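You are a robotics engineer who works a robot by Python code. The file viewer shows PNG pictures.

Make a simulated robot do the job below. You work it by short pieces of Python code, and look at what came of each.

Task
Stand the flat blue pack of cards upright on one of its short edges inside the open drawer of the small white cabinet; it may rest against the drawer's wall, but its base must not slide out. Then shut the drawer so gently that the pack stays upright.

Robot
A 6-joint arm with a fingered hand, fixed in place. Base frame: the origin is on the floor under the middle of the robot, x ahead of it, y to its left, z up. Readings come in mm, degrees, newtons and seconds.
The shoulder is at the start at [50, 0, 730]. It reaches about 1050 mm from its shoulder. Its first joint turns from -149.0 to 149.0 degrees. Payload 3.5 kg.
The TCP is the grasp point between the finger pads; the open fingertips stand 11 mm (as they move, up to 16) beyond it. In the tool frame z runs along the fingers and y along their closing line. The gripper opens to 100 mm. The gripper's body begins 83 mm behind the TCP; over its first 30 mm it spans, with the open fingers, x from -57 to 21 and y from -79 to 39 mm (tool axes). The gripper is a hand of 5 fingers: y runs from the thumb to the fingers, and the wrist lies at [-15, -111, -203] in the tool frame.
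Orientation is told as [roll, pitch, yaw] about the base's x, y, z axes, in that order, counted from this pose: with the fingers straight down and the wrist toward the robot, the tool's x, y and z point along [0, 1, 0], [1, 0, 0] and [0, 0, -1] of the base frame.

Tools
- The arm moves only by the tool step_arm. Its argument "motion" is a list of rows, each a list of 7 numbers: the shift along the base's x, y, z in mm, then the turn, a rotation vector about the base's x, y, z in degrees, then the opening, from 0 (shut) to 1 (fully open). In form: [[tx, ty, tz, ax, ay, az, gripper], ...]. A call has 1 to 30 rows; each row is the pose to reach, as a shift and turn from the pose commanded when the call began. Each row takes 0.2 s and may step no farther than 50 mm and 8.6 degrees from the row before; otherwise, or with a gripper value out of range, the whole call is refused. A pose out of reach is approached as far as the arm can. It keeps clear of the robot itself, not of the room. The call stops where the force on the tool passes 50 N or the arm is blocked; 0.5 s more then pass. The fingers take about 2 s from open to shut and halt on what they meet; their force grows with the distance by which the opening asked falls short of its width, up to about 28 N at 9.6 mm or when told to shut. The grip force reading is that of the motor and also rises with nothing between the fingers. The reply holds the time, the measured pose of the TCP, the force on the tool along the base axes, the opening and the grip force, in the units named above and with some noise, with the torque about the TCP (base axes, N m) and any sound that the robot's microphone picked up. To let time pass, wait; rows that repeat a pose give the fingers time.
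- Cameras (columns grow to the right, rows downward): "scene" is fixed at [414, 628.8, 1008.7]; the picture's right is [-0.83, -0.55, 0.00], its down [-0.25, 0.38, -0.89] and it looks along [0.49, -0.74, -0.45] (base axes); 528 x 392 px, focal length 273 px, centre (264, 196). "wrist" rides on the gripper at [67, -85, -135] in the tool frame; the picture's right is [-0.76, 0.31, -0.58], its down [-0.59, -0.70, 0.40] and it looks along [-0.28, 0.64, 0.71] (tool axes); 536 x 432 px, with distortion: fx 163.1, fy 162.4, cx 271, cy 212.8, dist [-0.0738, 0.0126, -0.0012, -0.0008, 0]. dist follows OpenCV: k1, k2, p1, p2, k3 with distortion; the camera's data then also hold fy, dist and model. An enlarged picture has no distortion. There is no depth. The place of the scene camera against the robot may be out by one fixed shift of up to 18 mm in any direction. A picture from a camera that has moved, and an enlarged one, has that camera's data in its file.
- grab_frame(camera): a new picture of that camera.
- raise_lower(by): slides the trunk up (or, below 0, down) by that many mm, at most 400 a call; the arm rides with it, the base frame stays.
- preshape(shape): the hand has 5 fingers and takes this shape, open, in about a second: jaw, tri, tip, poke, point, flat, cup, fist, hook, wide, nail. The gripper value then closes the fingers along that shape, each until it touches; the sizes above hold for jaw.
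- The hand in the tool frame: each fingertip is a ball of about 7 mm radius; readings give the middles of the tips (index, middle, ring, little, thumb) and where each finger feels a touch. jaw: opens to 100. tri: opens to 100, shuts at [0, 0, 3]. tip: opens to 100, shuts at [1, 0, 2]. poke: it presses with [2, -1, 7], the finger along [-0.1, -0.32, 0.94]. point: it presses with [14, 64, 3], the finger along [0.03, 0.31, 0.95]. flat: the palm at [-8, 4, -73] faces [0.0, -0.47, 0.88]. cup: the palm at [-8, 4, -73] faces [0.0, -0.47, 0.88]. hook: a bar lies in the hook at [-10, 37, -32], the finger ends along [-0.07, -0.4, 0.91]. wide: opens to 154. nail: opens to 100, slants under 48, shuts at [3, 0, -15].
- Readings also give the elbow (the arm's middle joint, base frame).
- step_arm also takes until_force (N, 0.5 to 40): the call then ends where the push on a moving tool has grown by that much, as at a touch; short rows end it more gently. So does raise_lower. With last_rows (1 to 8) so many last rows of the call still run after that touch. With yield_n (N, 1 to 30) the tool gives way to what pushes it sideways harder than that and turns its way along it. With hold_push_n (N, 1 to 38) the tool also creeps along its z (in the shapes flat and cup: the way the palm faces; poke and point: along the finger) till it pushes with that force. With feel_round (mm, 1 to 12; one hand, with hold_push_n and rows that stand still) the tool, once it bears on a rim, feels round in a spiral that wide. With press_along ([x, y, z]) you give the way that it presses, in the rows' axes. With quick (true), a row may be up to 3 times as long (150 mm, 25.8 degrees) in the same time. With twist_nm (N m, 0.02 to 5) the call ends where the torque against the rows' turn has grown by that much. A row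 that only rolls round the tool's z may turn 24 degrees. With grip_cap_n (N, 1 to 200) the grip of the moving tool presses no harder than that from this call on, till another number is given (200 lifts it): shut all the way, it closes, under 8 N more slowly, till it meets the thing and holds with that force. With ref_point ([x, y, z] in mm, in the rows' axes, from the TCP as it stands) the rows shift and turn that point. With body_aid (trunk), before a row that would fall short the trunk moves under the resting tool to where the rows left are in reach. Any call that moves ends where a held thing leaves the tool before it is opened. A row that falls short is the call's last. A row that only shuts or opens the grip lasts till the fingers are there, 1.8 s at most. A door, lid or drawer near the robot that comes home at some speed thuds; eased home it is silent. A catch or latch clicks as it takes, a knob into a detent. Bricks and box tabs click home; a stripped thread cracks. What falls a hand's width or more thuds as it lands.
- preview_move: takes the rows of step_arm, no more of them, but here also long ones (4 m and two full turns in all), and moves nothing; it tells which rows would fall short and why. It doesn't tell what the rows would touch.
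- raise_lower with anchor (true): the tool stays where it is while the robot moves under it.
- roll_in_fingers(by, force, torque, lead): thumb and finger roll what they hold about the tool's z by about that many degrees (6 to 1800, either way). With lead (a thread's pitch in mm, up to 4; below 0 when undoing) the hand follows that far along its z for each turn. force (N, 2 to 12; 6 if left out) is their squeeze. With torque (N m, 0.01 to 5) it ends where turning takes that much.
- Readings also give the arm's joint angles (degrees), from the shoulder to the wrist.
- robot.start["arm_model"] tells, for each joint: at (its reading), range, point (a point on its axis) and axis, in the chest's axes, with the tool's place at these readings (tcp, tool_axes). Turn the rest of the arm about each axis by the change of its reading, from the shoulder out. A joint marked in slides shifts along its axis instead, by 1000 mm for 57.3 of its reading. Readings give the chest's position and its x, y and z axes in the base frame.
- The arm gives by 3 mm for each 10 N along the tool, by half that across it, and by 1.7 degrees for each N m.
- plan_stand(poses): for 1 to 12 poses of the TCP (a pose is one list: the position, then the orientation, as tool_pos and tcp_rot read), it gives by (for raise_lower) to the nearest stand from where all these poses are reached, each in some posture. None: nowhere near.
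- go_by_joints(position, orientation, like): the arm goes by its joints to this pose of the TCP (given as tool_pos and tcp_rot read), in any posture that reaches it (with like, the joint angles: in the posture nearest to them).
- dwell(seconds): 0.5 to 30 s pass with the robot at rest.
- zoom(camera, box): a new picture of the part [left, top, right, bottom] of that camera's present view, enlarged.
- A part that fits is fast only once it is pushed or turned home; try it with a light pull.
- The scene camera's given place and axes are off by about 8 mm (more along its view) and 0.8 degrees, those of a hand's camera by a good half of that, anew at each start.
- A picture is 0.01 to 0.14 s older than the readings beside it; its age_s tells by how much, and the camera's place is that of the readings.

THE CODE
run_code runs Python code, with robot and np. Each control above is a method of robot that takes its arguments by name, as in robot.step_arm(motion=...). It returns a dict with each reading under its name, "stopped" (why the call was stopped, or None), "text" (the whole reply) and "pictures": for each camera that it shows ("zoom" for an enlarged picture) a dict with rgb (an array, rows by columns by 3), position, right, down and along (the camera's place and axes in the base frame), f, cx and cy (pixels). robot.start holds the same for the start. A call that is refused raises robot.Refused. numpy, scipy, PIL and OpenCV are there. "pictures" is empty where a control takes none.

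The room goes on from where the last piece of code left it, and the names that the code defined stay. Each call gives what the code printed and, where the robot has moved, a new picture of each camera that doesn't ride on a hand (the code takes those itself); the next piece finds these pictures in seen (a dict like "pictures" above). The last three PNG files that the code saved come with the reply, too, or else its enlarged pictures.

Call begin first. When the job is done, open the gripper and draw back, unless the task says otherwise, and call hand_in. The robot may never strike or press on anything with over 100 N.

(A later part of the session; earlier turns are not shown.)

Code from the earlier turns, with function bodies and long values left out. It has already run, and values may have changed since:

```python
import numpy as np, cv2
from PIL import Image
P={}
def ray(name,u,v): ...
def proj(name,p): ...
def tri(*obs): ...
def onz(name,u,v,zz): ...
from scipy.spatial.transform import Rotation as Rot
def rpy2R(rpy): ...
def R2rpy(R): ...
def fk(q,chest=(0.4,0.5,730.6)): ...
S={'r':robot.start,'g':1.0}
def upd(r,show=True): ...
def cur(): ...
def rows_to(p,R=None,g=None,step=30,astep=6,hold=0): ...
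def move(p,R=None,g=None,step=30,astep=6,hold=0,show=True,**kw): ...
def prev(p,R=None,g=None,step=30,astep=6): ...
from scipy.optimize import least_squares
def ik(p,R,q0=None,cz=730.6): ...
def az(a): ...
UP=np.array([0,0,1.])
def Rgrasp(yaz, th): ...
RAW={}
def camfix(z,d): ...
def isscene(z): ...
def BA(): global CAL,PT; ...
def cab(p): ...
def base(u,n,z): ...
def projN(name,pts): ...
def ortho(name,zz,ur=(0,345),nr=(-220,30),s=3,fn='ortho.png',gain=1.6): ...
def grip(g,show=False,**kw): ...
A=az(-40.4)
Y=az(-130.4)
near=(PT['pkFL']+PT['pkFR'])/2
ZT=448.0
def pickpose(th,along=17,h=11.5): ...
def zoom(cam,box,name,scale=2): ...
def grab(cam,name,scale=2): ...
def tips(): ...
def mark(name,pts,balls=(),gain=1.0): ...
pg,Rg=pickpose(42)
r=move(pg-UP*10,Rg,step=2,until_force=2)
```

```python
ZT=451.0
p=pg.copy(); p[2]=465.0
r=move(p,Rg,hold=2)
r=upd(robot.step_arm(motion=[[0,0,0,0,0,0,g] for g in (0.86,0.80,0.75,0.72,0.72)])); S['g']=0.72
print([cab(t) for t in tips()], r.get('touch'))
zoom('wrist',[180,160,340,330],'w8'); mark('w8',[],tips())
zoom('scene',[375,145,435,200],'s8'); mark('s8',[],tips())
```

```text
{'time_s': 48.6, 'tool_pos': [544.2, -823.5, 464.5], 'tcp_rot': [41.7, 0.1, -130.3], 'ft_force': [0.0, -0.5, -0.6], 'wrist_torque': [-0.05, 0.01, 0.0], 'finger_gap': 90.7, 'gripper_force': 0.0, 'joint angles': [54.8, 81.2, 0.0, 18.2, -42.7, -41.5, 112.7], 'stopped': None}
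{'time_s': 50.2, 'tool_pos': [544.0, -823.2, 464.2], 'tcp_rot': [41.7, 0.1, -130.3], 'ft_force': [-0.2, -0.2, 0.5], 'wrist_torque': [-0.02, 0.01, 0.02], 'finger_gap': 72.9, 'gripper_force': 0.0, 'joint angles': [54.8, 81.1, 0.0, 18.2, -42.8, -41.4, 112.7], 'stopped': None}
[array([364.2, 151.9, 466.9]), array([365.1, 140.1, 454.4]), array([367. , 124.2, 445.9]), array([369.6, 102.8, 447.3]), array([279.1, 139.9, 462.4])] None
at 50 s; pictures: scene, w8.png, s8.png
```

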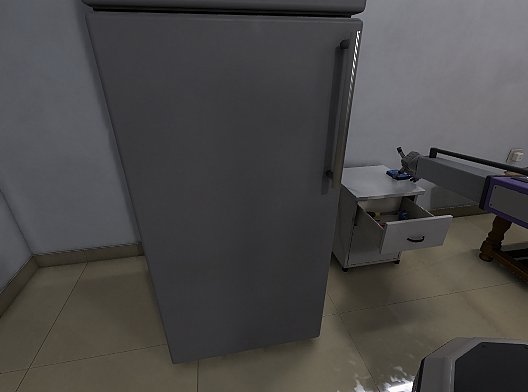

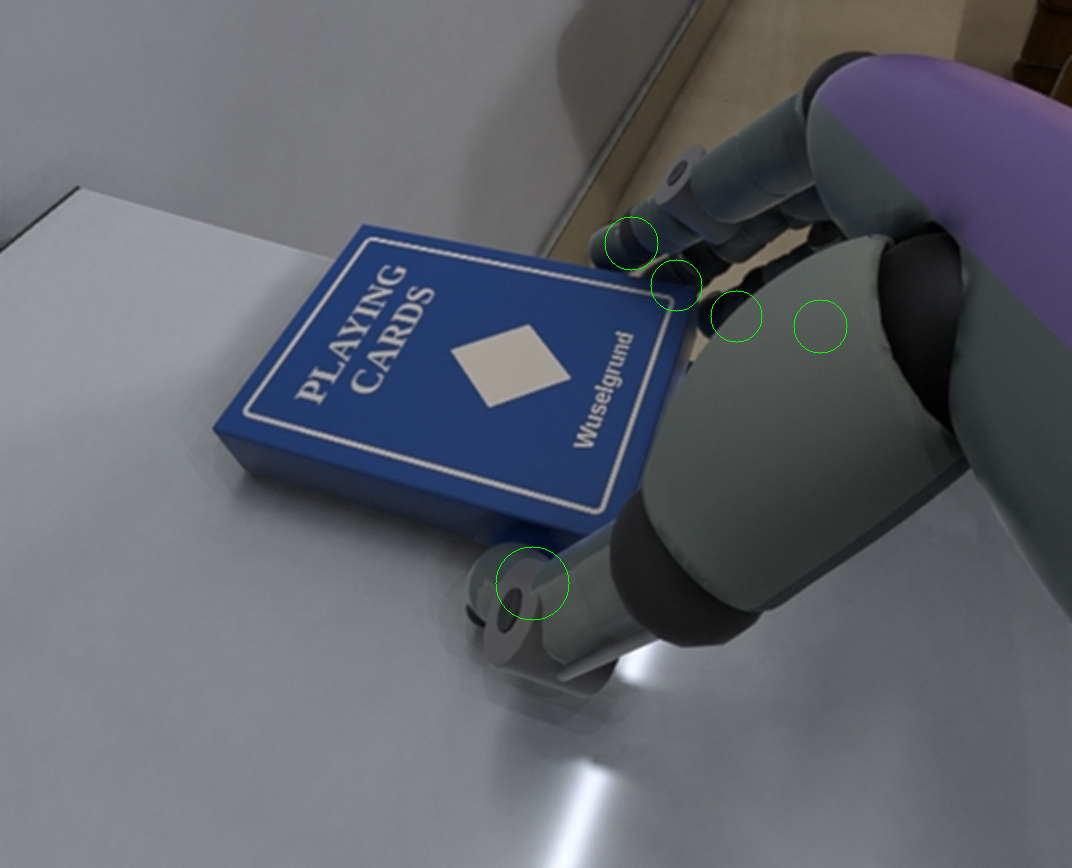

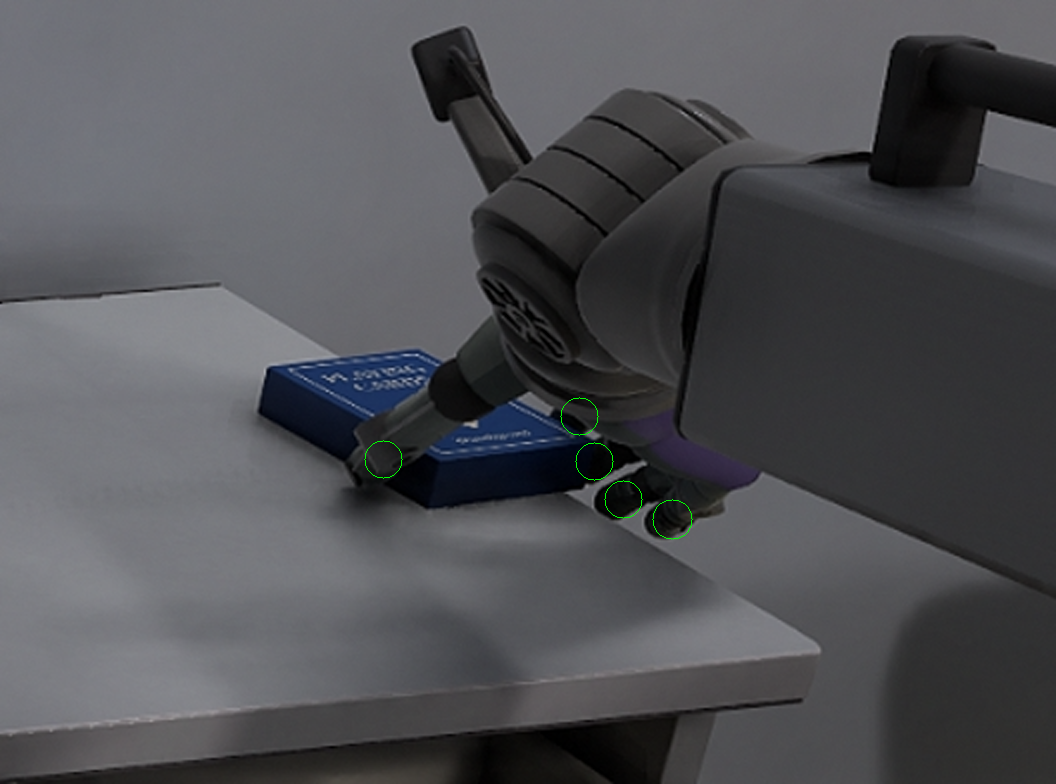

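```python
r=upd(robot.step_arm(motion=[[0,0,0,0,0,0,g] for g in (0.685,0.65,0.615,0.58,0.58,0.58)])); S['g']=0.58
print(r['text'])
def touches():
    p,R=cur(); t=S['r'].get('touch')
    if not t: return None
    return [None if (x is None or isinstance(x,str)) else cab(p+R@np.array(x,float)) for x in t]
print(r.get('touch')); print(touches())
zoom('wrist',[180,160,340,330],'w9'); mark('w9',[],tips())
zoom('scene',[375,145,435,200],'s9')
None
```

```text
{'time_s': 52.4, 'tool_pos': [544.1, -823.2, 464.0], 'tcp_rot': [41.7, 0.1, -130.3], 'ft_force': [0.2, 0.4, 0.2], 'wrist_torque': [-0.01, 0.0, -0.03], 'finger_gap': 60.8, 'gripper_force': 7.6, 'joint angles': [54.8, 81.1, 0.0, 18.2, -42.7, -41.4, 112.7], 'stopped': None}
time_s: 52.4
tool_pos: [544.1, -823.2, 464.0]
tcp_rot: [41.7, 0.1, -130.3]
ft_force: [0.2, 0.4, 0.2]
mean force: [-0.04, -0.04, 0.02]
wrist_torque: [-0.01, 0.0, -0.03]
finger_gap: 60.8
gripper_force: 7.6
shape: jaw
fingertips: [[5.6, 38.9, 3.9], [-11.3, 39.0, 3.9], [-28.2, 34.7, -0.4], [-42.9, 35.3, -12.8], [-0.8, -36.4, 2.9]]
touch: [[6.3, 33.7, -0.7], [-10.6, 33.9, 3.7], [-21.6, 34.4, -0.6], -, [0.1, -32.4, 2.7]]
joint angles: [54.8, 81.1, 0.0, 18.2, -42.7, -41.4, 112.7]
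elbow: [448.7, -566.0, 619.1]
joints allow a turn about the tool's z of: [10.0, -50.0]
trunk travel left (down, up): [-225.0, 485.0]
chest position: [0.7, 0.2, 730.6]
chest axes: [[1.0, 0.0, -0.0005], [0.0, 1.0, 0.001], [0.0005, -0.001, 1.0]]
[[6.3, 33.7, -0.7], [-10.6, 33.9, 3.7], [-21.6, 34.4, -0.6], None, [0.1, -32.4, 2.7]]
[array([355.3, 148.9, 468.7]), array([356.3, 139.3, 454.1]), array([357.6, 128.3, 450. ]), None, array([289.6, 141.4, 462.1])]
at 52 s; pictures: scene, w9.png, s9.png
```

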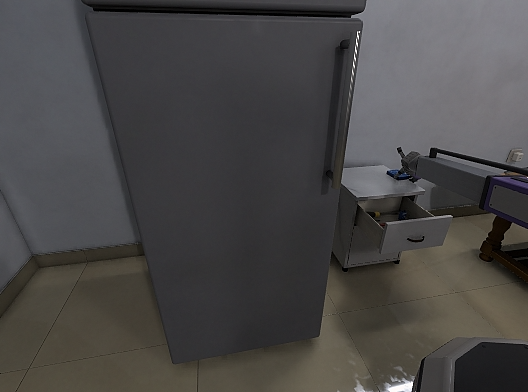

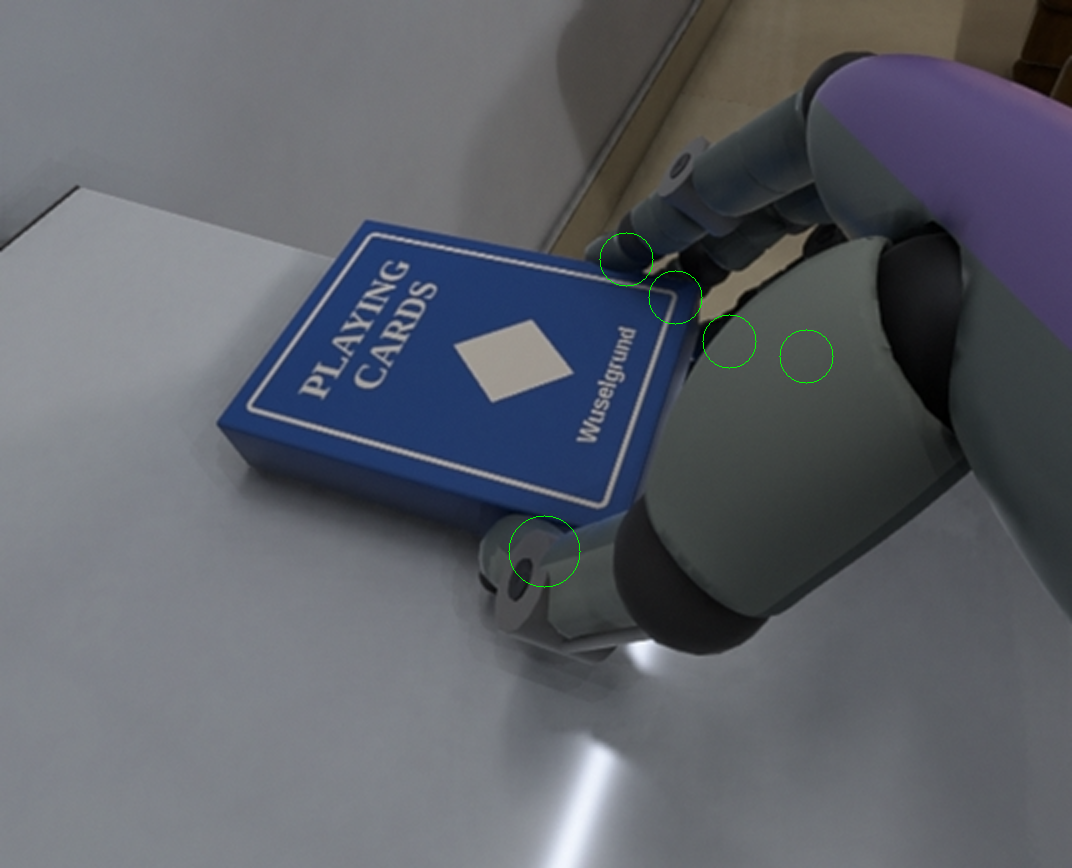

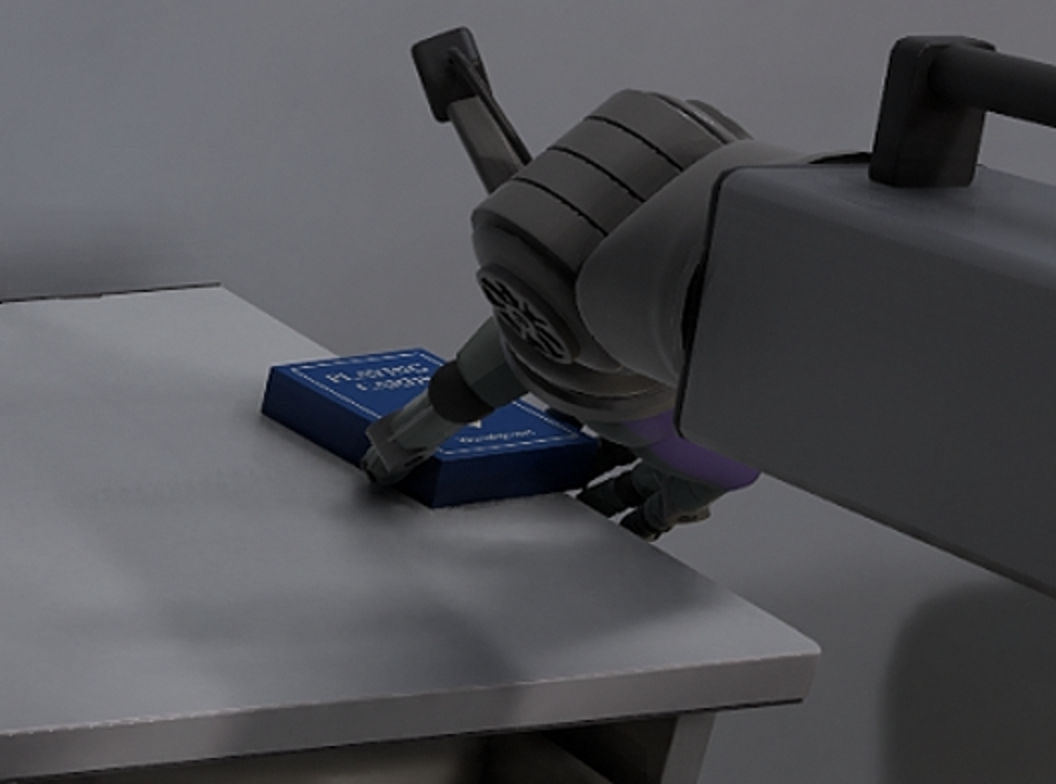

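```python
r=upd(robot.step_arm(motion=[[0,0,0,0,0,0,0.545]]*3)); S['g']=0.545
print(r.get('touch'),r['fingertips'])
zoom('wrist',[180,160,340,330],'w10')
pk0=cur()
r=upd(robot.step_arm(motion=[[0,0,z,0,0,0,0.545] for z in (2,4,7,10,12,12,12)]))
print(r.get('touch'),r.get('mean force'))
zoom('wrist',[180,160,340,330],'w11')
zoom('scene',[375,145,435,200],'s11')
None
```

```text
{'time_s': 53.5, 'tool_pos': [544.0, -823.1, 464.3], 'tcp_rot': [41.8, 0.1, -130.3], 'ft_force': [-0.1, 0.0, -0.1], 'wrist_torque': [0.0, -0.02, 0.03], 'finger_gap': 59.2, 'gripper_force': 14.2, 'joint angles': [54.8, 81.1, 0.0, 18.2, -42.6, -41.4, 112.6], 'stopped': None}
[[5.8, 34.5, -0.4], [-11.2, 33.7, 3.8], [-22.3, 34.5, -1.4], None, [0.4, -31.2, 3.2]] [[6.1, 37.6, 3.6], [-11.3, 39.0, 3.9], [-27.1, 33.9, 0.3], [-42.0, 33.6, -13.5], [-0.8, -36.4, 2.9]]
{'time_s': 55.1, 'tool_pos': [546.0, -824.0, 474.7], 'tcp_rot': [41.7, 0.1, -130.3], 'ft_force': [0.2, -0.1, -1.2], 'wrist_torque': [0.03, 0.02, 0.01], 'finger_gap': 58.7, 'gripper_force': 12.6, 'joint angles': [54.8, 82.0, 0.0, 18.1, -42.1, -42.1, 111.8], 'stopped': None}
[[7.0, 34.4, 1.3], [-10.5, 34.1, 3.7], [-22.3, 34.2, -1.3], None, [0.2, -32.0, 3.1]] [-0.01, 0.28, -0.71]
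at 55 s; pictures: scene, w10.png, w11.png, s11.png
```

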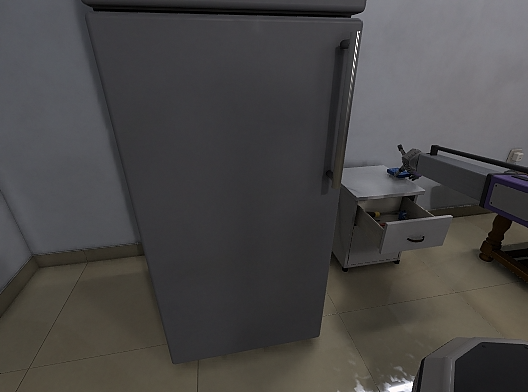

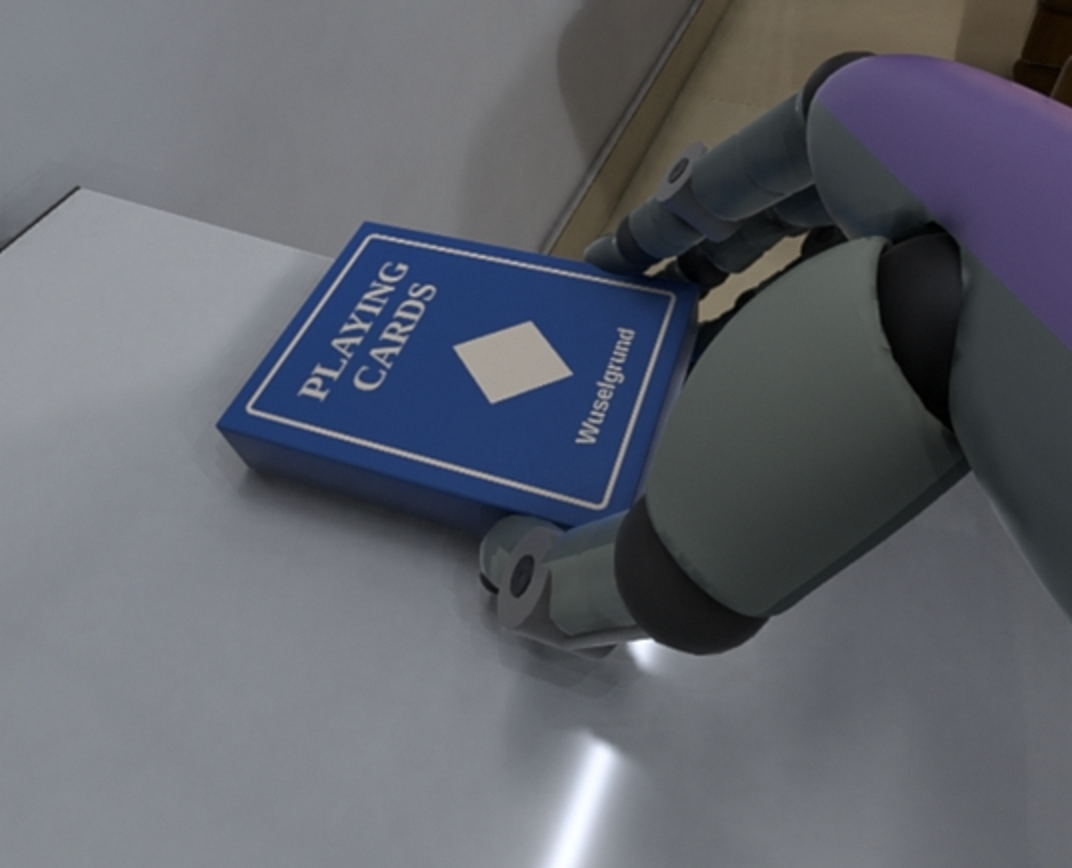

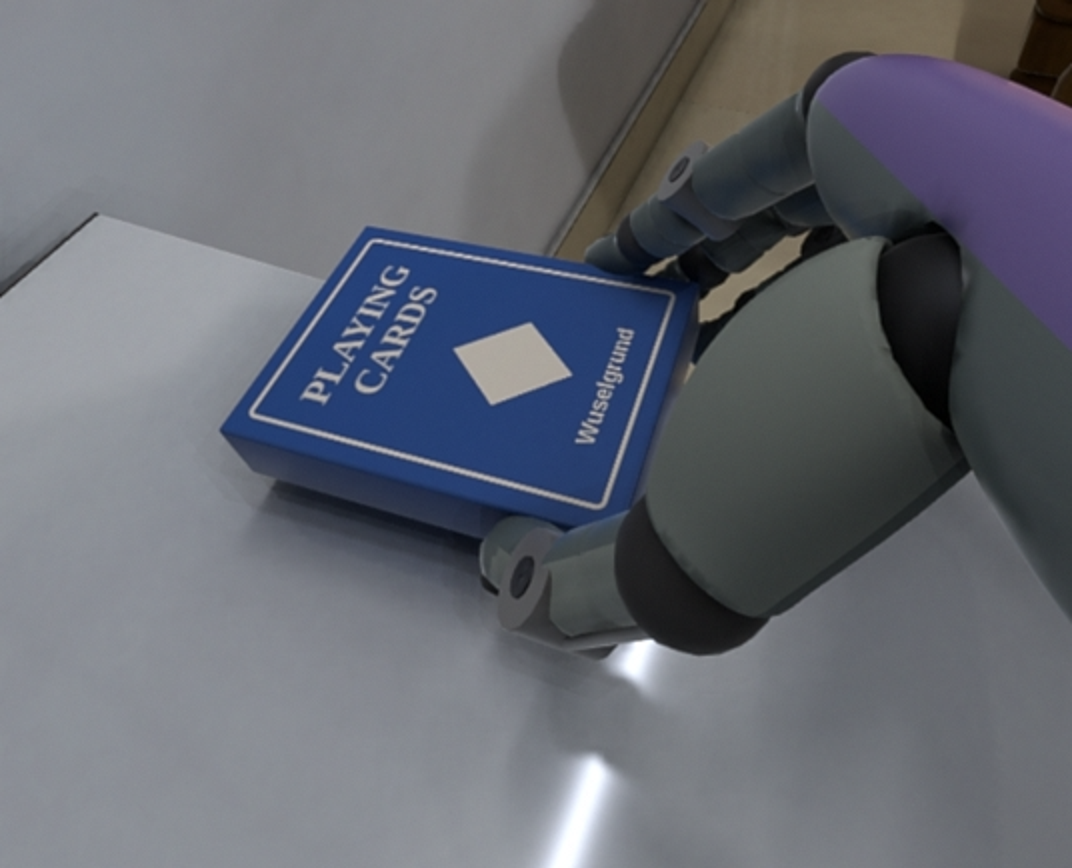

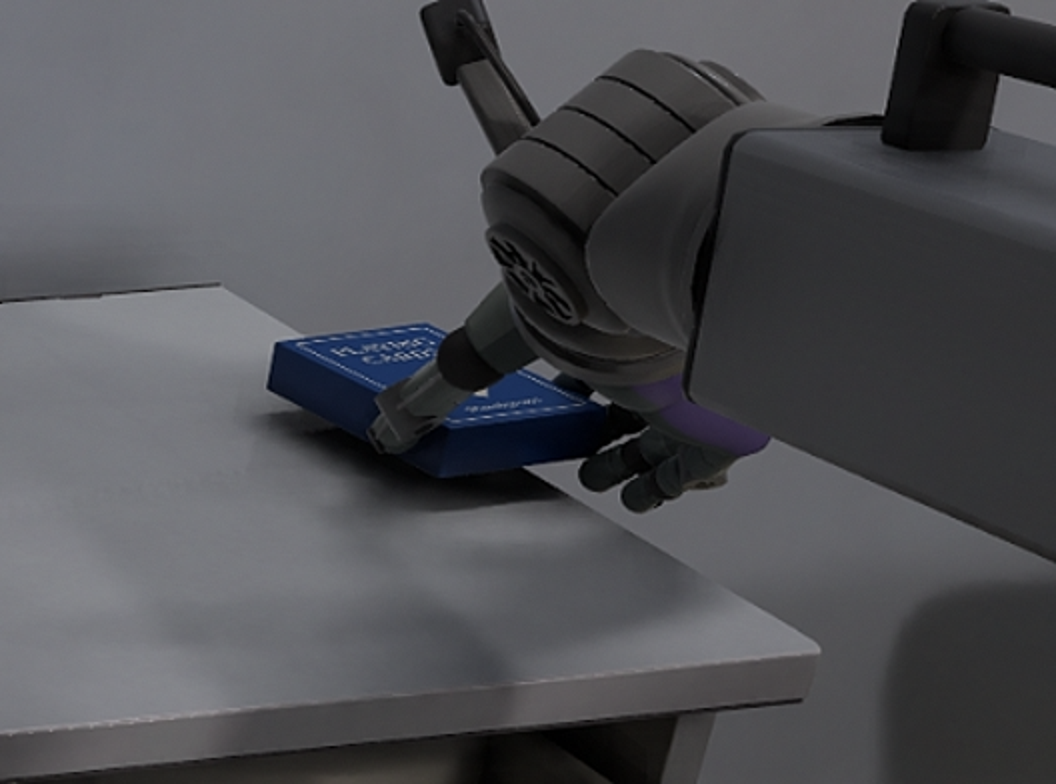

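```python
p,_=cur()
r=move(p+UP*40,Rg,step=10)
r=move(base(200,85,565),Rg,step=15,hold=1)
print(r.get('touch'))
PH=10
Rp=Rgrasp(PH,-48)
from scipy.spatial.transform import Slerp
sl=Slerp([0,1],Rot.from_matrix([Rg,Rp])); q=None
print(np.degrees(Rot.from_matrix(Rp@Rg.T).magnitude()))
a_t=Rg.T@A
for t in np.linspace(0,1,11):
    R=sl(t).as_matrix(); pp=base(200,85,565)*(1-t)+base(180,80,565)*t
    q,ok,c=ik(pp,R,q); print(round(t,1),q,ok,'cam z',(pp+R@[67,-85,-135])[2].round(),'wrist',cab(pp+R@[-15,-111,-203]),'pack axis',(R@a_t).round(2))
zoom('wrist',[180,160,340,330],'w12')
None
```

```text
{'time_s': 56.5, 'tool_pos': [544.3, -823.1, 514.4], 'tcp_rot': [42.0, 0.0, -130.9], 'ft_force': [0.8, -1.1, -1.9], 'wrist_torque': [0.04, 0.03, -0.02], 'finger_gap': 58.7, 'gripper_force': 13.3, 'joint angles': [54.7, 84.7, 0.0, 17.8, -40.8, -44.2, 110.2], 'stopped': None}
{'time_s': 58.9, 'tool_pos': [590.6, -697.6, 566.9], 'tcp_rot': [42.1, -0.1, -130.4], 'ft_force': [0.6, 0.0, -1.4], 'wrist_torque': [0.02, 0.0, 0.0], 'finger_gap': 58.7, 'gripper_force': 13.7, 'joint angles': [45.9, 88.2, 0.0, 13.7, -43.7, -52.5, 115.3], 'stopped': None}
[[6.1, 33.7, 1.0], [-11.0, 34.5, 3.8], [-22.0, 34.2, -1.8], None, [-0.2, -31.7, 2.8]]
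152.28311777079918
0.0 [ 46.   88.    0.   13.7 -43.7 -52.3 115.3] True cam z 710.0 wrist [100.6 -70.1 705.8] pack axis [ 0.76 -0.65  0.  ]
0.1 [ 46.2  87.1   0.   13.1 -47.6 -46.4 104.2] True cam z 696.0 wrist [102.5 -81.4 695.8] pack axis [ 0.86 -0.5  -0.08]
0.2 [ 46.7  86.4   0.   12.5 -50.2 -39.9  92.2] True cam z 680.0 wrist [108.1 -92.1 687.5] pack axis [ 0.92 -0.35 -0.19]
0.3 [ 47.4  85.9   0.   12.  -50.7 -33.   78.5] True cam z 662.0 wrist [ 116.7 -101.6  681.3] pack axis [ 0.92 -0.21 -0.32]
0.4 [ 48.4  85.5   0.   11.6 -47.6 -26.3  61.4] True cam z 646.0 wrist [ 127.8 -109.1  677.8] pack axis [ 0.89 -0.08 -0.46]
0.5 [ 49.5  85.4   0.   11.4 -37.9 -20.5  38.1] True cam z 630.0 wrist [ 140.3 -114.3  677.1] pack axis [ 0.8   0.02 -0.6 ]
0.6 [ 50.6  85.6   0.   11.3 -18.9 -17.2   5.6] True cam z 617.0 wrist [ 153.3 -116.6  679.4] pack axis [ 0.68  0.09 -0.73]
0.7 [ 51.6  86.1   0.   11.4   4.  -18.1 -30.7] True cam z 608.0 wrist [ 165.6 -116.1  684.5] pack axis [ 0.53  0.13 -0.84]
0.8 [ 52.5  86.7   0.   11.6  19.5 -22.5 -59.5] True cam z 603.0 wrist [ 176.3 -112.8  692. ] pack axis [ 0.35  0.12 -0.93]
0.9 [ 53.1  87.5   0.   12.   26.3 -28.7 -79.9] True cam z 602.0 wrist [ 184.5 -107.   701.4] pack axis [ 0.17  0.08 -0.98]
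1.0 [ 53.4  88.4   0.   12.5  28.  -35.5 -95.3] True cam z 606.0 wrist [189.5 -99.1 712. ] pack axis [-0. -0. -1.]
at 59 s; pictures: scene, w12.png
```

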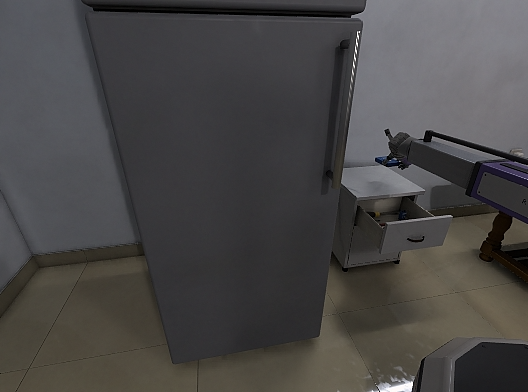

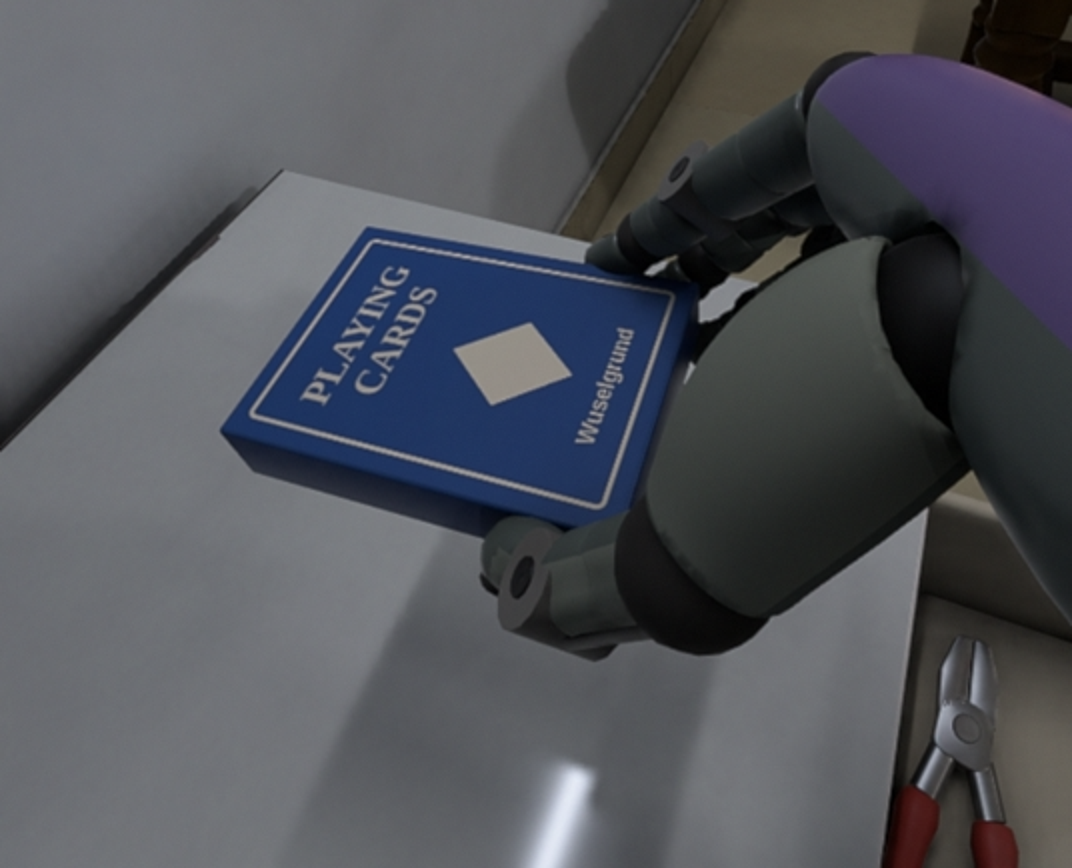

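```python
for t in (0.5,1.0):
    pp=base(200,85,565)*(1-t)+base(180,80,565)*t
    r=move(pp,sl(t).as_matrix(),astep=3.2,hold=2)
    print(r.get('touch'))
    if r['stopped']: break
zoom('wrist',[180,160,340,330],'w13')
zoom('scene',[340,110,440,200],'s13')
None
```

```text
{'time_s': 64.2, 'tool_pos': [594.3, -687.1, 565.9], 'tcp_rot': [-3.0, -32.2, -59.9], 'ft_force': [-0.9, 0.4, -1.4], 'wrist_torque': [0.03, 0.01, 0.04], 'finger_gap': 58.4, 'gripper_force': 12.0, 'joint angles': [49.5, 85.6, 0.0, 11.3, -36.5, -20.6, 36.6], 'stopped': None}
[[5.9, 33.6, 1.2], [-9.8, 34.3, 3.9], None, None, [1.2, -31.6, 3.1]]
{'time_s': 69.6, 'tool_pos': [600.5, -678.7, 563.6], 'tcp_rot': [-48.1, -0.1, 9.8], 'ft_force': [0.1, 0.4, -1.0], 'wrist_torque': [0.03, 0.03, 0.02], 'finger_gap': 58.4, 'gripper_force': 10.8, 'joint angles': [53.4, 88.5, 0.0, 12.4, 28.0, -35.3, -95.1], 'stopped': None}
[[6.8, 34.0, 0.6], [-10.7, 34.2, 3.8], [-21.9, 31.5, -0.4], None, [-0.5, -31.5, 2.8]]
at 70 s; pictures: scene, w13.png, s13.png
```

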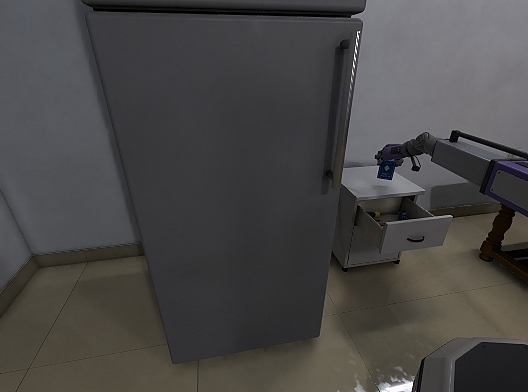

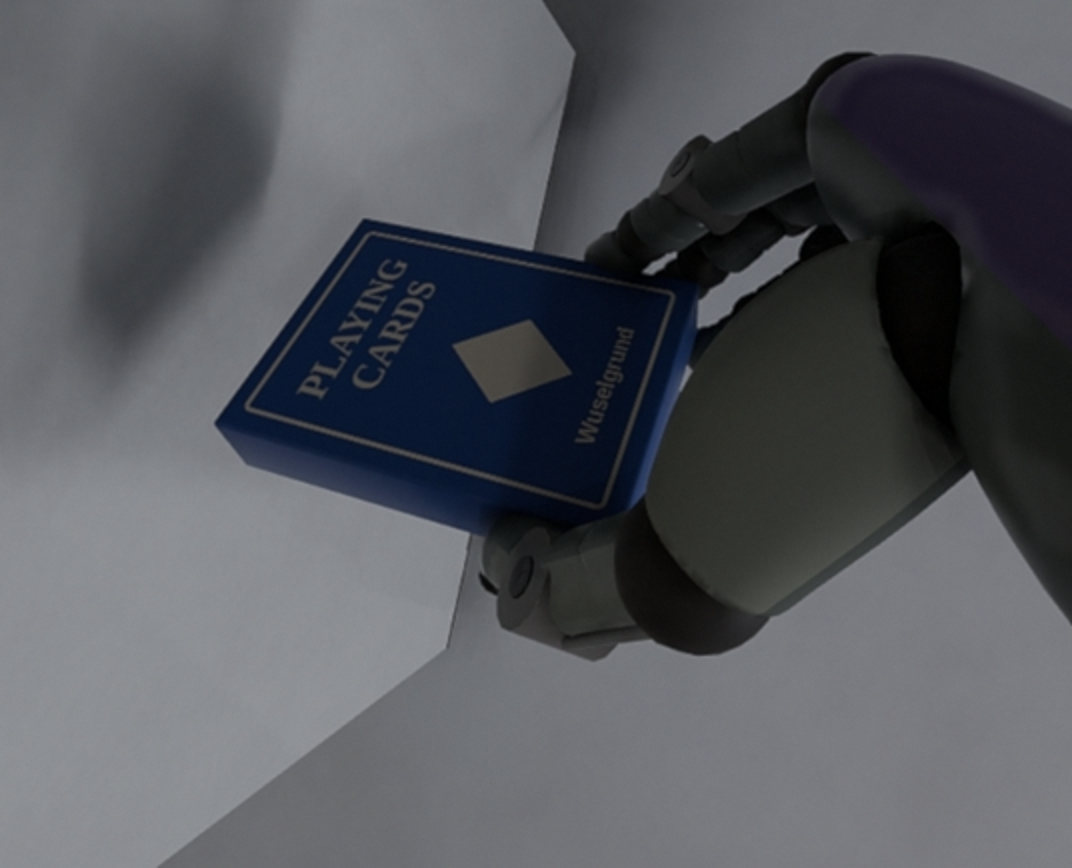

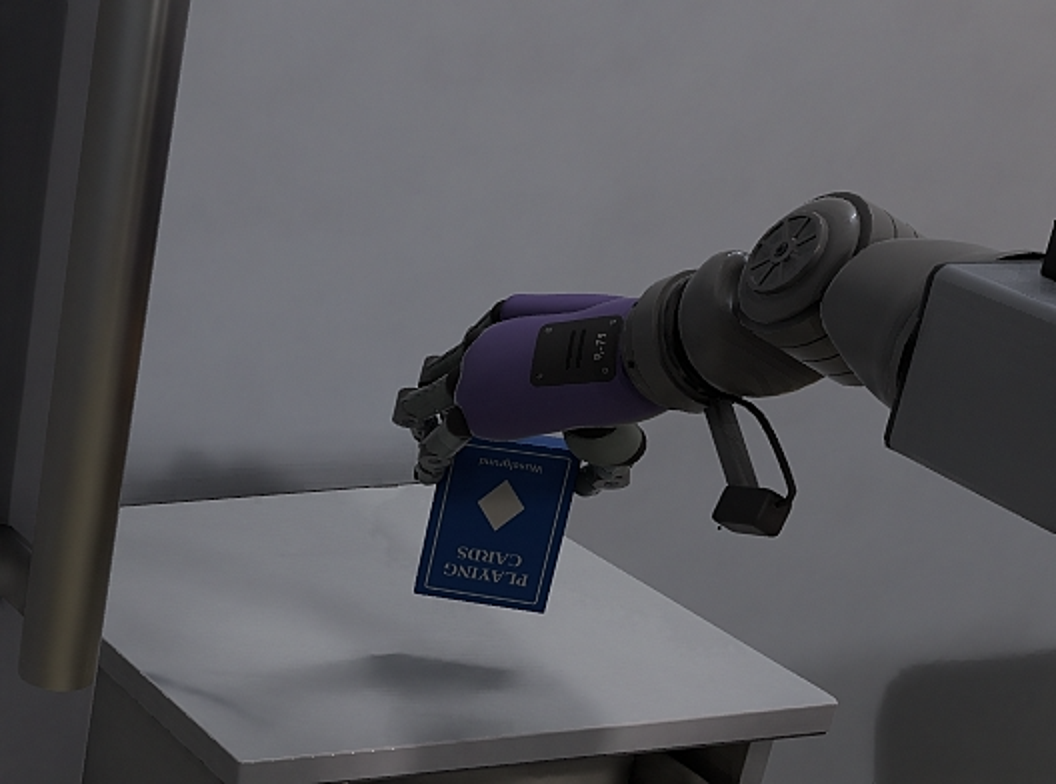

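```python
L,W,T=90.8,65.4,18.7
# pack frame: x = toward printed top (far end), y = to the left of print, z = face normal; origin at centre
MP={'BL':[L/2,W/2,T/2],'BR':[L/2,-W/2,T/2],'FL':[-L/2,W/2,T/2],'FR':[-L/2,-W/2,T/2]}
for k in list(MP): MP[k+'b']=[MP[k][0],MP[k][1],-T/2]
cen=np.mean([PT[k] for k in ('pkFL','pkFR','pkBL','pkBR')],0)
for k in ('d1','d2','d3','d4'):
    d=PT[k]-cen; MP[k]=[d@A,-d@Y,T/2]
print({k:np.round(MP[k],1) for k in ('d1','d2','d3','d4')})
def packfit(obs,c0,Rk0,wts=None):
    def f(x):
        R=Rot.from_rotvec(x[3:6]).as_matrix()@Rk0
        res=[]
        for n,k,u,v in obs:
            off=x[6:9] if isscene(RAW[n]) else 0
            res.append(proj(n,x[:3]+off+R@np.array(MP[k]))-[u,v])
        return np.r_[np.concatenate(res),x[6:9]/1.5]
    s=least_squares(f,np.r_[c0,0,0,0,0,0,0]); R=Rot.from_rotvec(s.x[3:6]).as_matrix()@Rk0
    print('centre',s.x[:3].round(1),cab(s.x[:3]),'scene off',s.x[6:].round(1),'rms',np.sqrt(np.mean(s.fun**2)).round(2))
    print(' long',R[:,0].round(3),'width',R[:,1].round(3),'normal',R[:,2].round(3))
    return s.x[:3],R
Rk=np.array([A,-Y,UP]).T
c10,R10=packfit([('w10','BL',217,426),('w10','BR',365,222),('w10','FR',699,286),('w10','BLb',249,467),('w10','d1',492,404),('w10','d2',453,348),('w10','d3',530,320),('w10','d4',573,373)],cen,Rk)
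p,R=cur()
c13,R13=packfit([('w13','BL',215,423),('w13','BR',363,219),('w13','FR',698,285),('w13','BLb',246,463),('w13','d1',491,403),('w13','d2',452,346),('w13','d3',529,319),('w13','d4',572,372)],p-UP*30,R@Rg.T@Rk)
c13b,R13b=packfit([('w13','BL',215,423),('w13','BR',363,219),('w13','FR',698,285),('w13','BLb',246,463),('w13','d1',491,403),('w13','d2',452,346),('w13','d3',529,319),('w13','d4',572,372),('s13','BL',543,613),('s13','BR',414,593),('s13','d1',524,508),('s13','d2',496,531),('s13','d3',478,503),('s13','d4',506,480)],p-UP*30,R@Rg.T@Rk)
print('lowest corners',[ (c13+R13@np.array(MP[k]))[2].round(1) for k in ('BL','BR','BLb','BRb')])
```

```text
{'d1': array([-10.6,  11.8,   9.4]), 'd2': array([ 4.1, -0.1,  9.4]), 'd3': array([-10.8, -11.8,   9.4]), 'd4': array([-25.2,  -0.2,   9.4])}
centre [ 568.7 -844.5  458.1] [319.8 174.5 458.1] scene off [0. 0. 0.] rms 0.95
 long [ 0.763 -0.647  0.004] width [0.647 0.763 0.003] normal [-0.005  0.     1.   ]
centre [ 602.9 -683.7  530.3] [181.6  85.5 530.3] scene off [0. 0. 0.] rms 0.99
 long [-0.002  0.022 -1.   ] width [-0.985 -0.174 -0.001] normal [-0.174  0.984  0.022]
centre [ 602.8 -683.5  530.4] [181.6  85.3 530.4] scene off [ 0.6 -0.7  1.7] rms 1.0
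 long [ 0.002  0.019 -1.   ] width [-0.984 -0.176 -0.005] normal [-0.176  0.984  0.019]
lowest corners [np.float64(485.1), np.float64(485.2), np.float64(484.7), np.float64(484.7)]
at 70 s; pictures: none, as the robot has not moved
```

```python
Rp=Rgrasp(10,-48.9)
p,_=cur(); p[2]=535
r=move(p,Rp,step=8,hold=3); print(r.get('mean force'))
r=upd(robot.step_arm(motion=[[0,0,-0.7*i,0,0,0,S['g']] for i in range(1,21)],until_force=2.0))
r=upd(robot.dwell(seconds=1.0)); print(r.get('mean force'),r.get('touch'))
zoom('wrist',[180,160,340,330],'w14')
zoom('scene',[355,140,425,200],'s14')
None
```

```text
{'time_s': 71.1, 'tool_pos': [600.2, -679.9, 534.4], 'tcp_rot': [-48.5, 0.1, 10.4], 'ft_force': [-0.5, -0.2, -0.7], 'wrist_torque': [0.01, 0.01, 0.01], 'finger_gap': 58.4, 'gripper_force': 10.9, 'joint angles': [53.4, 86.0, 0.0, 12.5, 30.1, -33.1, -98.3], 'stopped': None}
[0.21, -0.01, -0.84]
{'time_s': 75.1, 'tool_pos': [600.5, -679.9, 525.3], 'tcp_rot': [-48.5, 0.2, 10.4], 'ft_force': [0.5, -0.5, 0.4], 'wrist_torque': [-0.01, 0.02, 0.0], 'finger_gap': 58.5, 'gripper_force': 11.5, 'joint angles': [53.3, 85.2, 0.0, 12.5, 30.7, -32.4, -99.0], 'stopped': "stopped in row 18: the force on the tool changed by as much as was asked; the commanded pose now lies on the row's line, as far along as the tool got"}
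{'time_s': 76.1, 'tool_pos': [600.6, -680.0, 525.4], 'tcp_rot': [-48.5, 0.2, 10.4], 'ft_force': [0.5, 0.0, 0.7], 'wrist_torque': [0.01, 0.02, -0.01], 'finger_gap': 58.5, 'gripper_force': 11.2, 'joint angles': [53.3, 85.2, 0.0, 12.5, 30.6, -32.4, -99.0], 'stopped': None}
[0.01, 0.1, 0.58] [[6.3, 33.7, 0.9], [-10.6, 33.9, 3.3], [-21.9, 32.7, -1.0], None, [-0.3, -32.9, 2.8]]
at 76 s; pictures: scene, w14.png, s14.png
```

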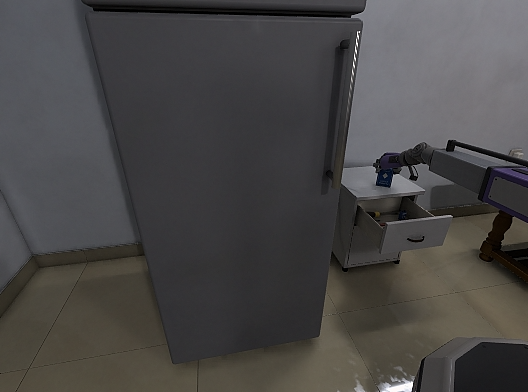

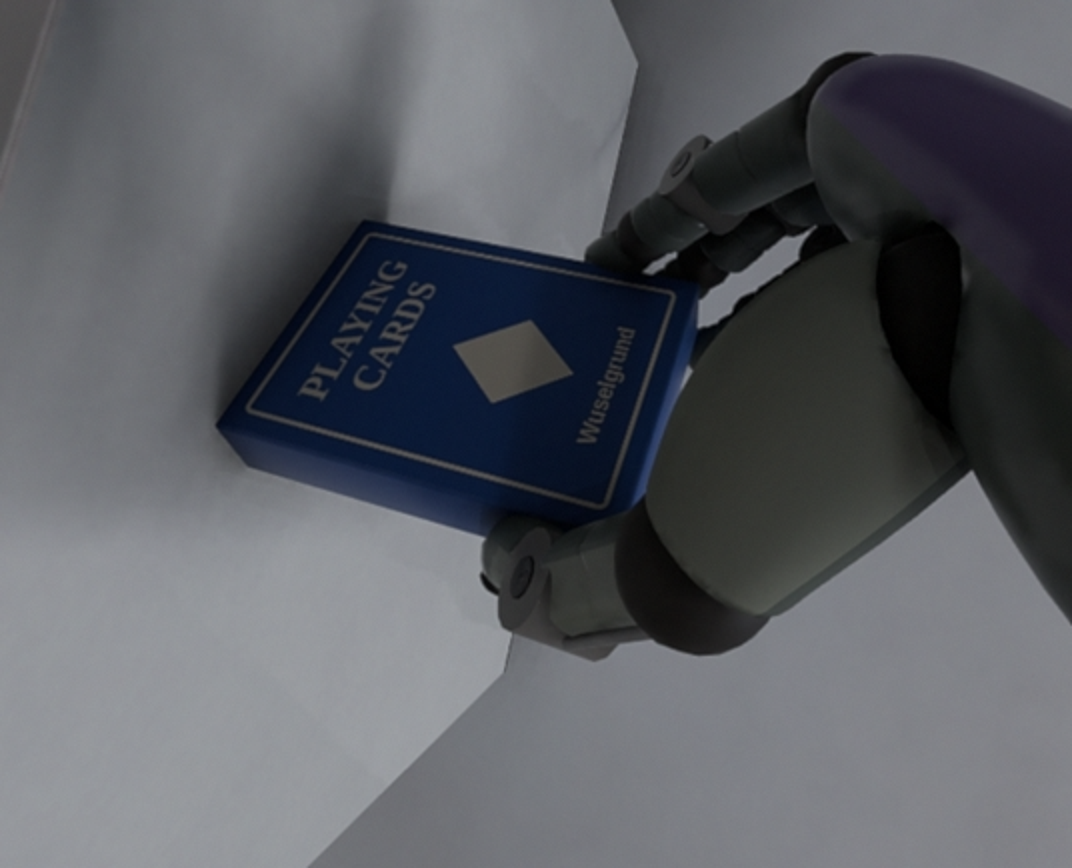

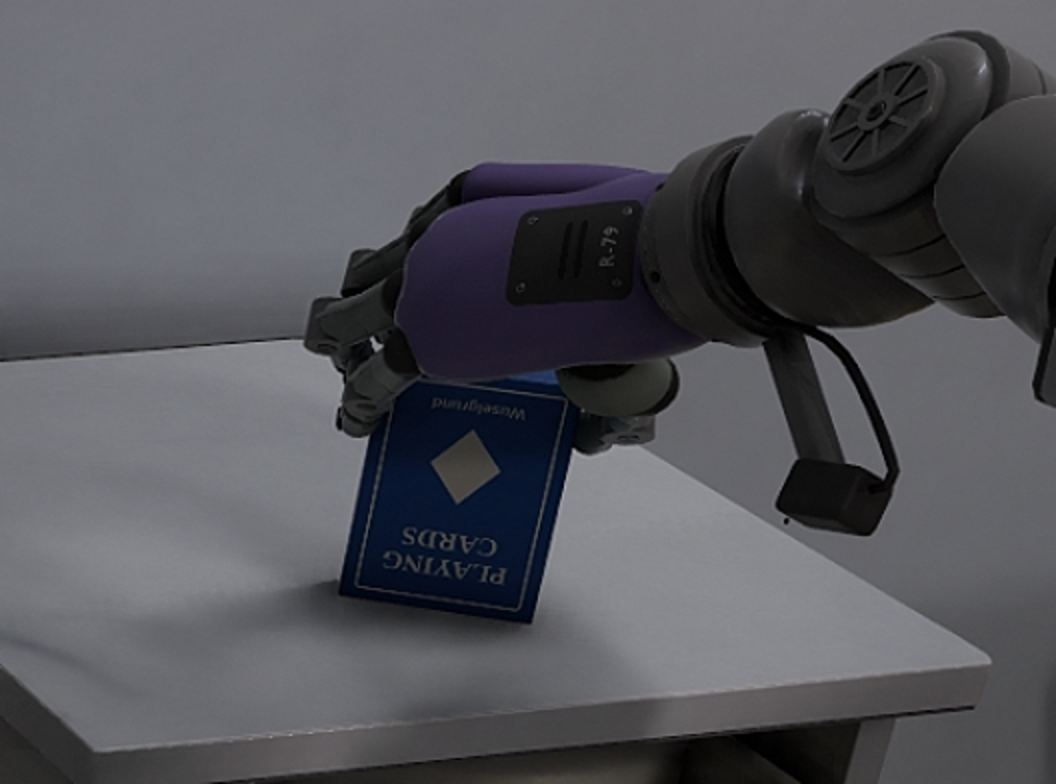

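```python
r=upd(robot.step_arm(motion=[[0,0,0,0,0,0,g] for g in (0.58,0.58,0.615,0.615,0.65,0.65,0.69,0.69,0.74,0.8,0.87,0.95,0.95)])); S['g']=0.95
print(r.get('touch'),r.get('mean force'),r['fingertips'])
zoom('wrist',[180,160,340,330],'w15')
zoom('scene',[355,140,425,200],'s15')
None
```

```text
{'time_s': 79.7, 'tool_pos': [600.9, -680.4, 525.3], 'tcp_rot': [-48.5, 0.1, 10.4], 'ft_force': [0.0, -1.1, -0.1], 'wrist_torque': [-0.01, -0.04, -0.01], 'finger_gap': 96.3, 'gripper_force': 0.1, 'joint angles': [53.3, 85.2, 0.0, 12.5, 30.7, -32.3, -99.0], 'stopped': None}
None [0.12, 0.04, 0.2] [[5.4, 53.2, 1.3], [-10.9, 54.2, 3.1], [-27.6, 54.8, 0.2], [-43.4, 51.6, -20.5], [-1.0, -55.3, 3.4]]
at 80 s; pictures: scene, w15.png, s15.png
```

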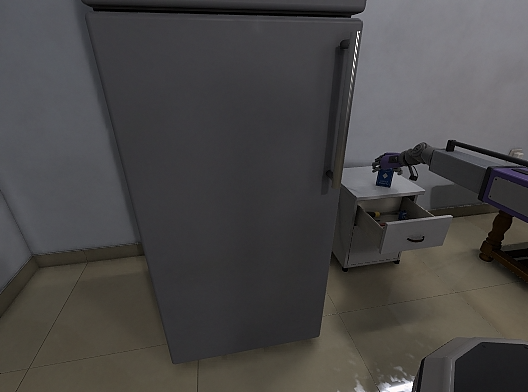

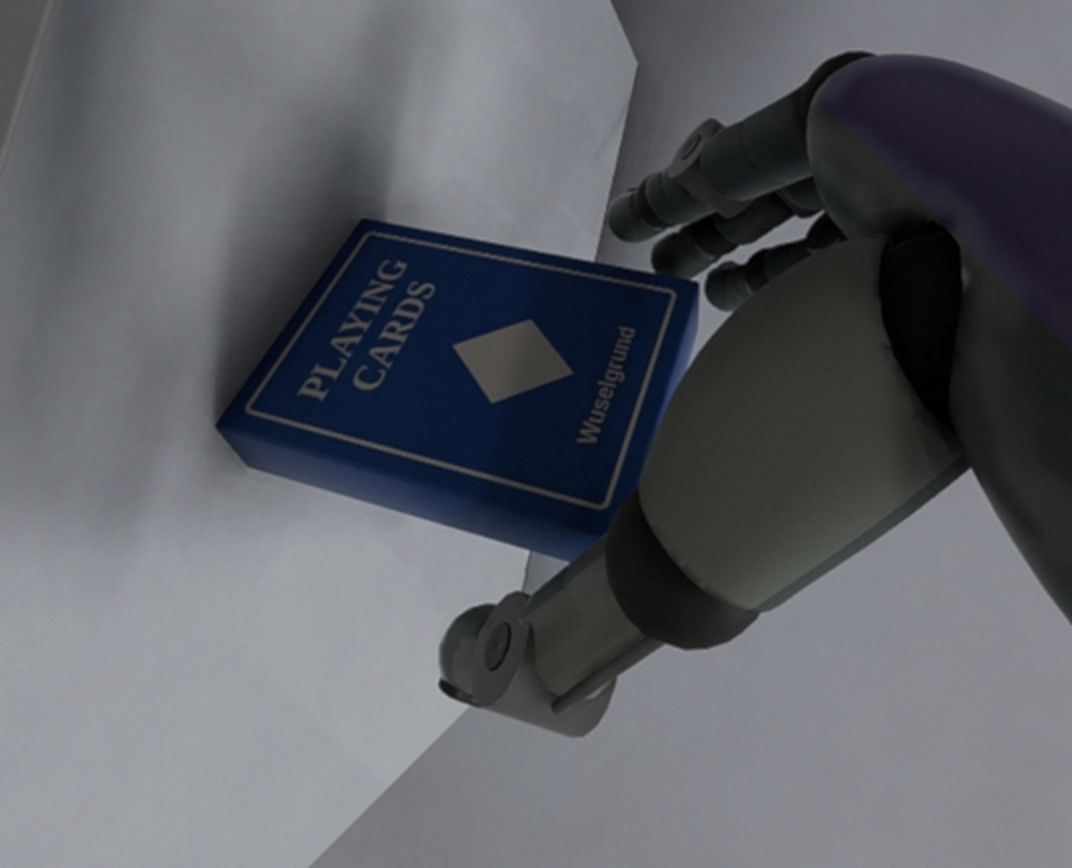

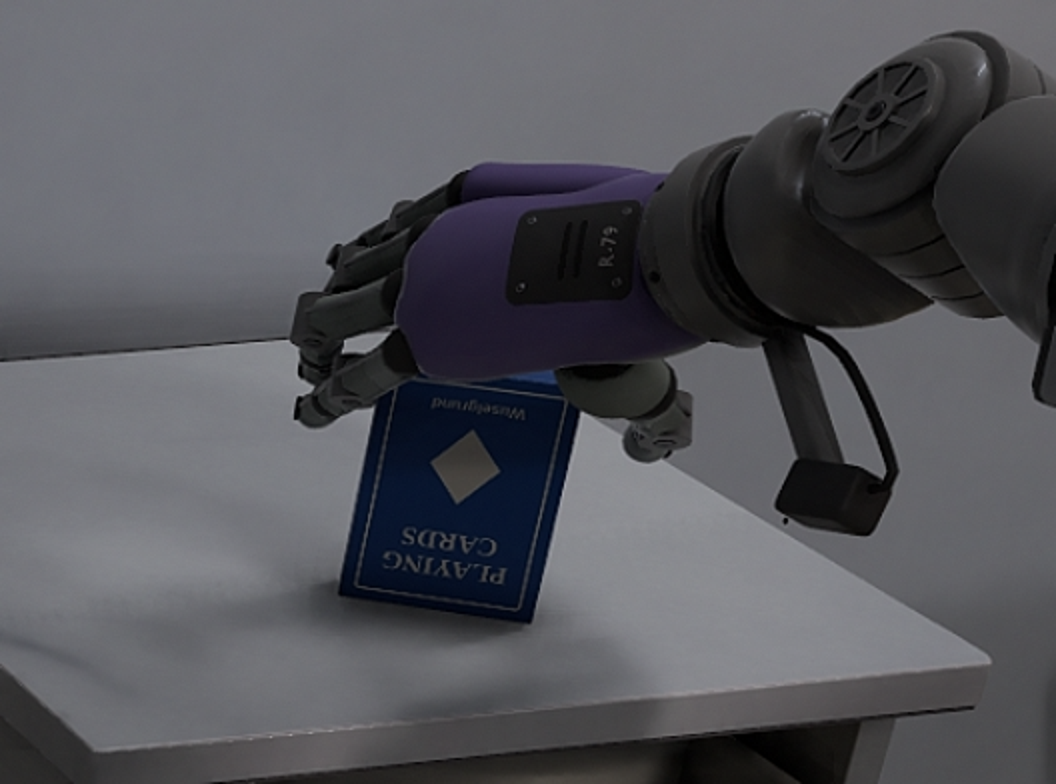

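```python
p,R=cur()
c15,R15=packfit([('w15','BL',217,425),('w15','BR',363,220),('w15','FR',700,283),('w15','BLb',248,466),('w15','d1',492,403),('w15','d2',453,347),('w15','d3',530,319),('w15','d4',573,372)],c13,R13)
# from the grip itself: touch-based centre line
ct=p+R@(pk0[1].T@(c10-pk0[0])); print('by grip',ct.round(1))
C=az(100.4)
r=move(p+C*25+UP*40,R,step=8)
p2=c15.copy(); p2[2]=610
r=move(p2+C*15,R,step=15)
Rr=Rgrasp(-79.6,0)
prev(p2,Rr)
r=move(p2,Rr,astep=5,hold=2)
zoom('wrist',[180,180,340,340],'w16'); mark('w16',[c15+R15@np.array(MP[k]) for k in MP],tips(),1.3)
zoom('scene',[345,110,445,200],'s16'); mark('s16',[c15+R15@np.array(MP[k]) for k in MP],tips(),1.3)
```

```text
centre [ 603.7 -683.5  494. ] [181.   85.9 494. ] scene off [0. 0. 0.] rms 1.04
 long [-0.003  0.    -1.   ] width [-0.982 -0.188  0.003] normal [-0.188  0.982  0.001]
by grip [ 602.3 -686.6  492.6]
{'time_s': 81.3, 'tool_pos': [593.5, -653.7, 564.7], 'tcp_rot': [-48.5, 0.1, 10.4], 'ft_force': [-0.6, 0.5, 1.0], 'wrist_torque': [0.0, 0.04, -0.01], 'finger_gap': 96.3, 'gripper_force': 0.0, 'joint angles': [52.5, 88.4, 0.0, 11.1, 27.3, -34.7, -94.9], 'stopped': None}
{'time_s': 82.5, 'tool_pos': [602.2, -668.6, 609.7], 'tcp_rot': [-48.5, 0.2, 10.4], 'ft_force': [0.2, 0.3, -0.5], 'wrist_torque': [0.03, 0.0, -0.02], 'finger_gap': 96.3, 'gripper_force': 0.0, 'joint angles': [52.7, 92.2, 0.0, 12.0, 25.2, -38.2, -92.4], 'stopped': None}
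every row is in reach
fingertips at the last pose, as now bent (base frame): [[620.0, -735.0, 609.0], [604.0, -739.0, 607.0], [587.0, -743.0, 611.0], [571.0, -743.0, 631.0], [595.0, -630.0, 607.0]]
{'time_s': 87.0, 'tool_pos': [604.2, -684.6, 610.7], 'tcp_rot': [-0.2, 0.0, -79.5], 'ft_force': [0.2, 0.3, -0.1], 'wrist_torque': [0.01, 0.01, 0.02], 'finger_gap': 96.3, 'gripper_force': 0.1, 'joint angles': [47.9, 96.2, 0.0, 17.3, -20.6, -65.1, 35.2], 'stopped': None}
at 87 s; pictures: scene, w16.png, s16.png
```

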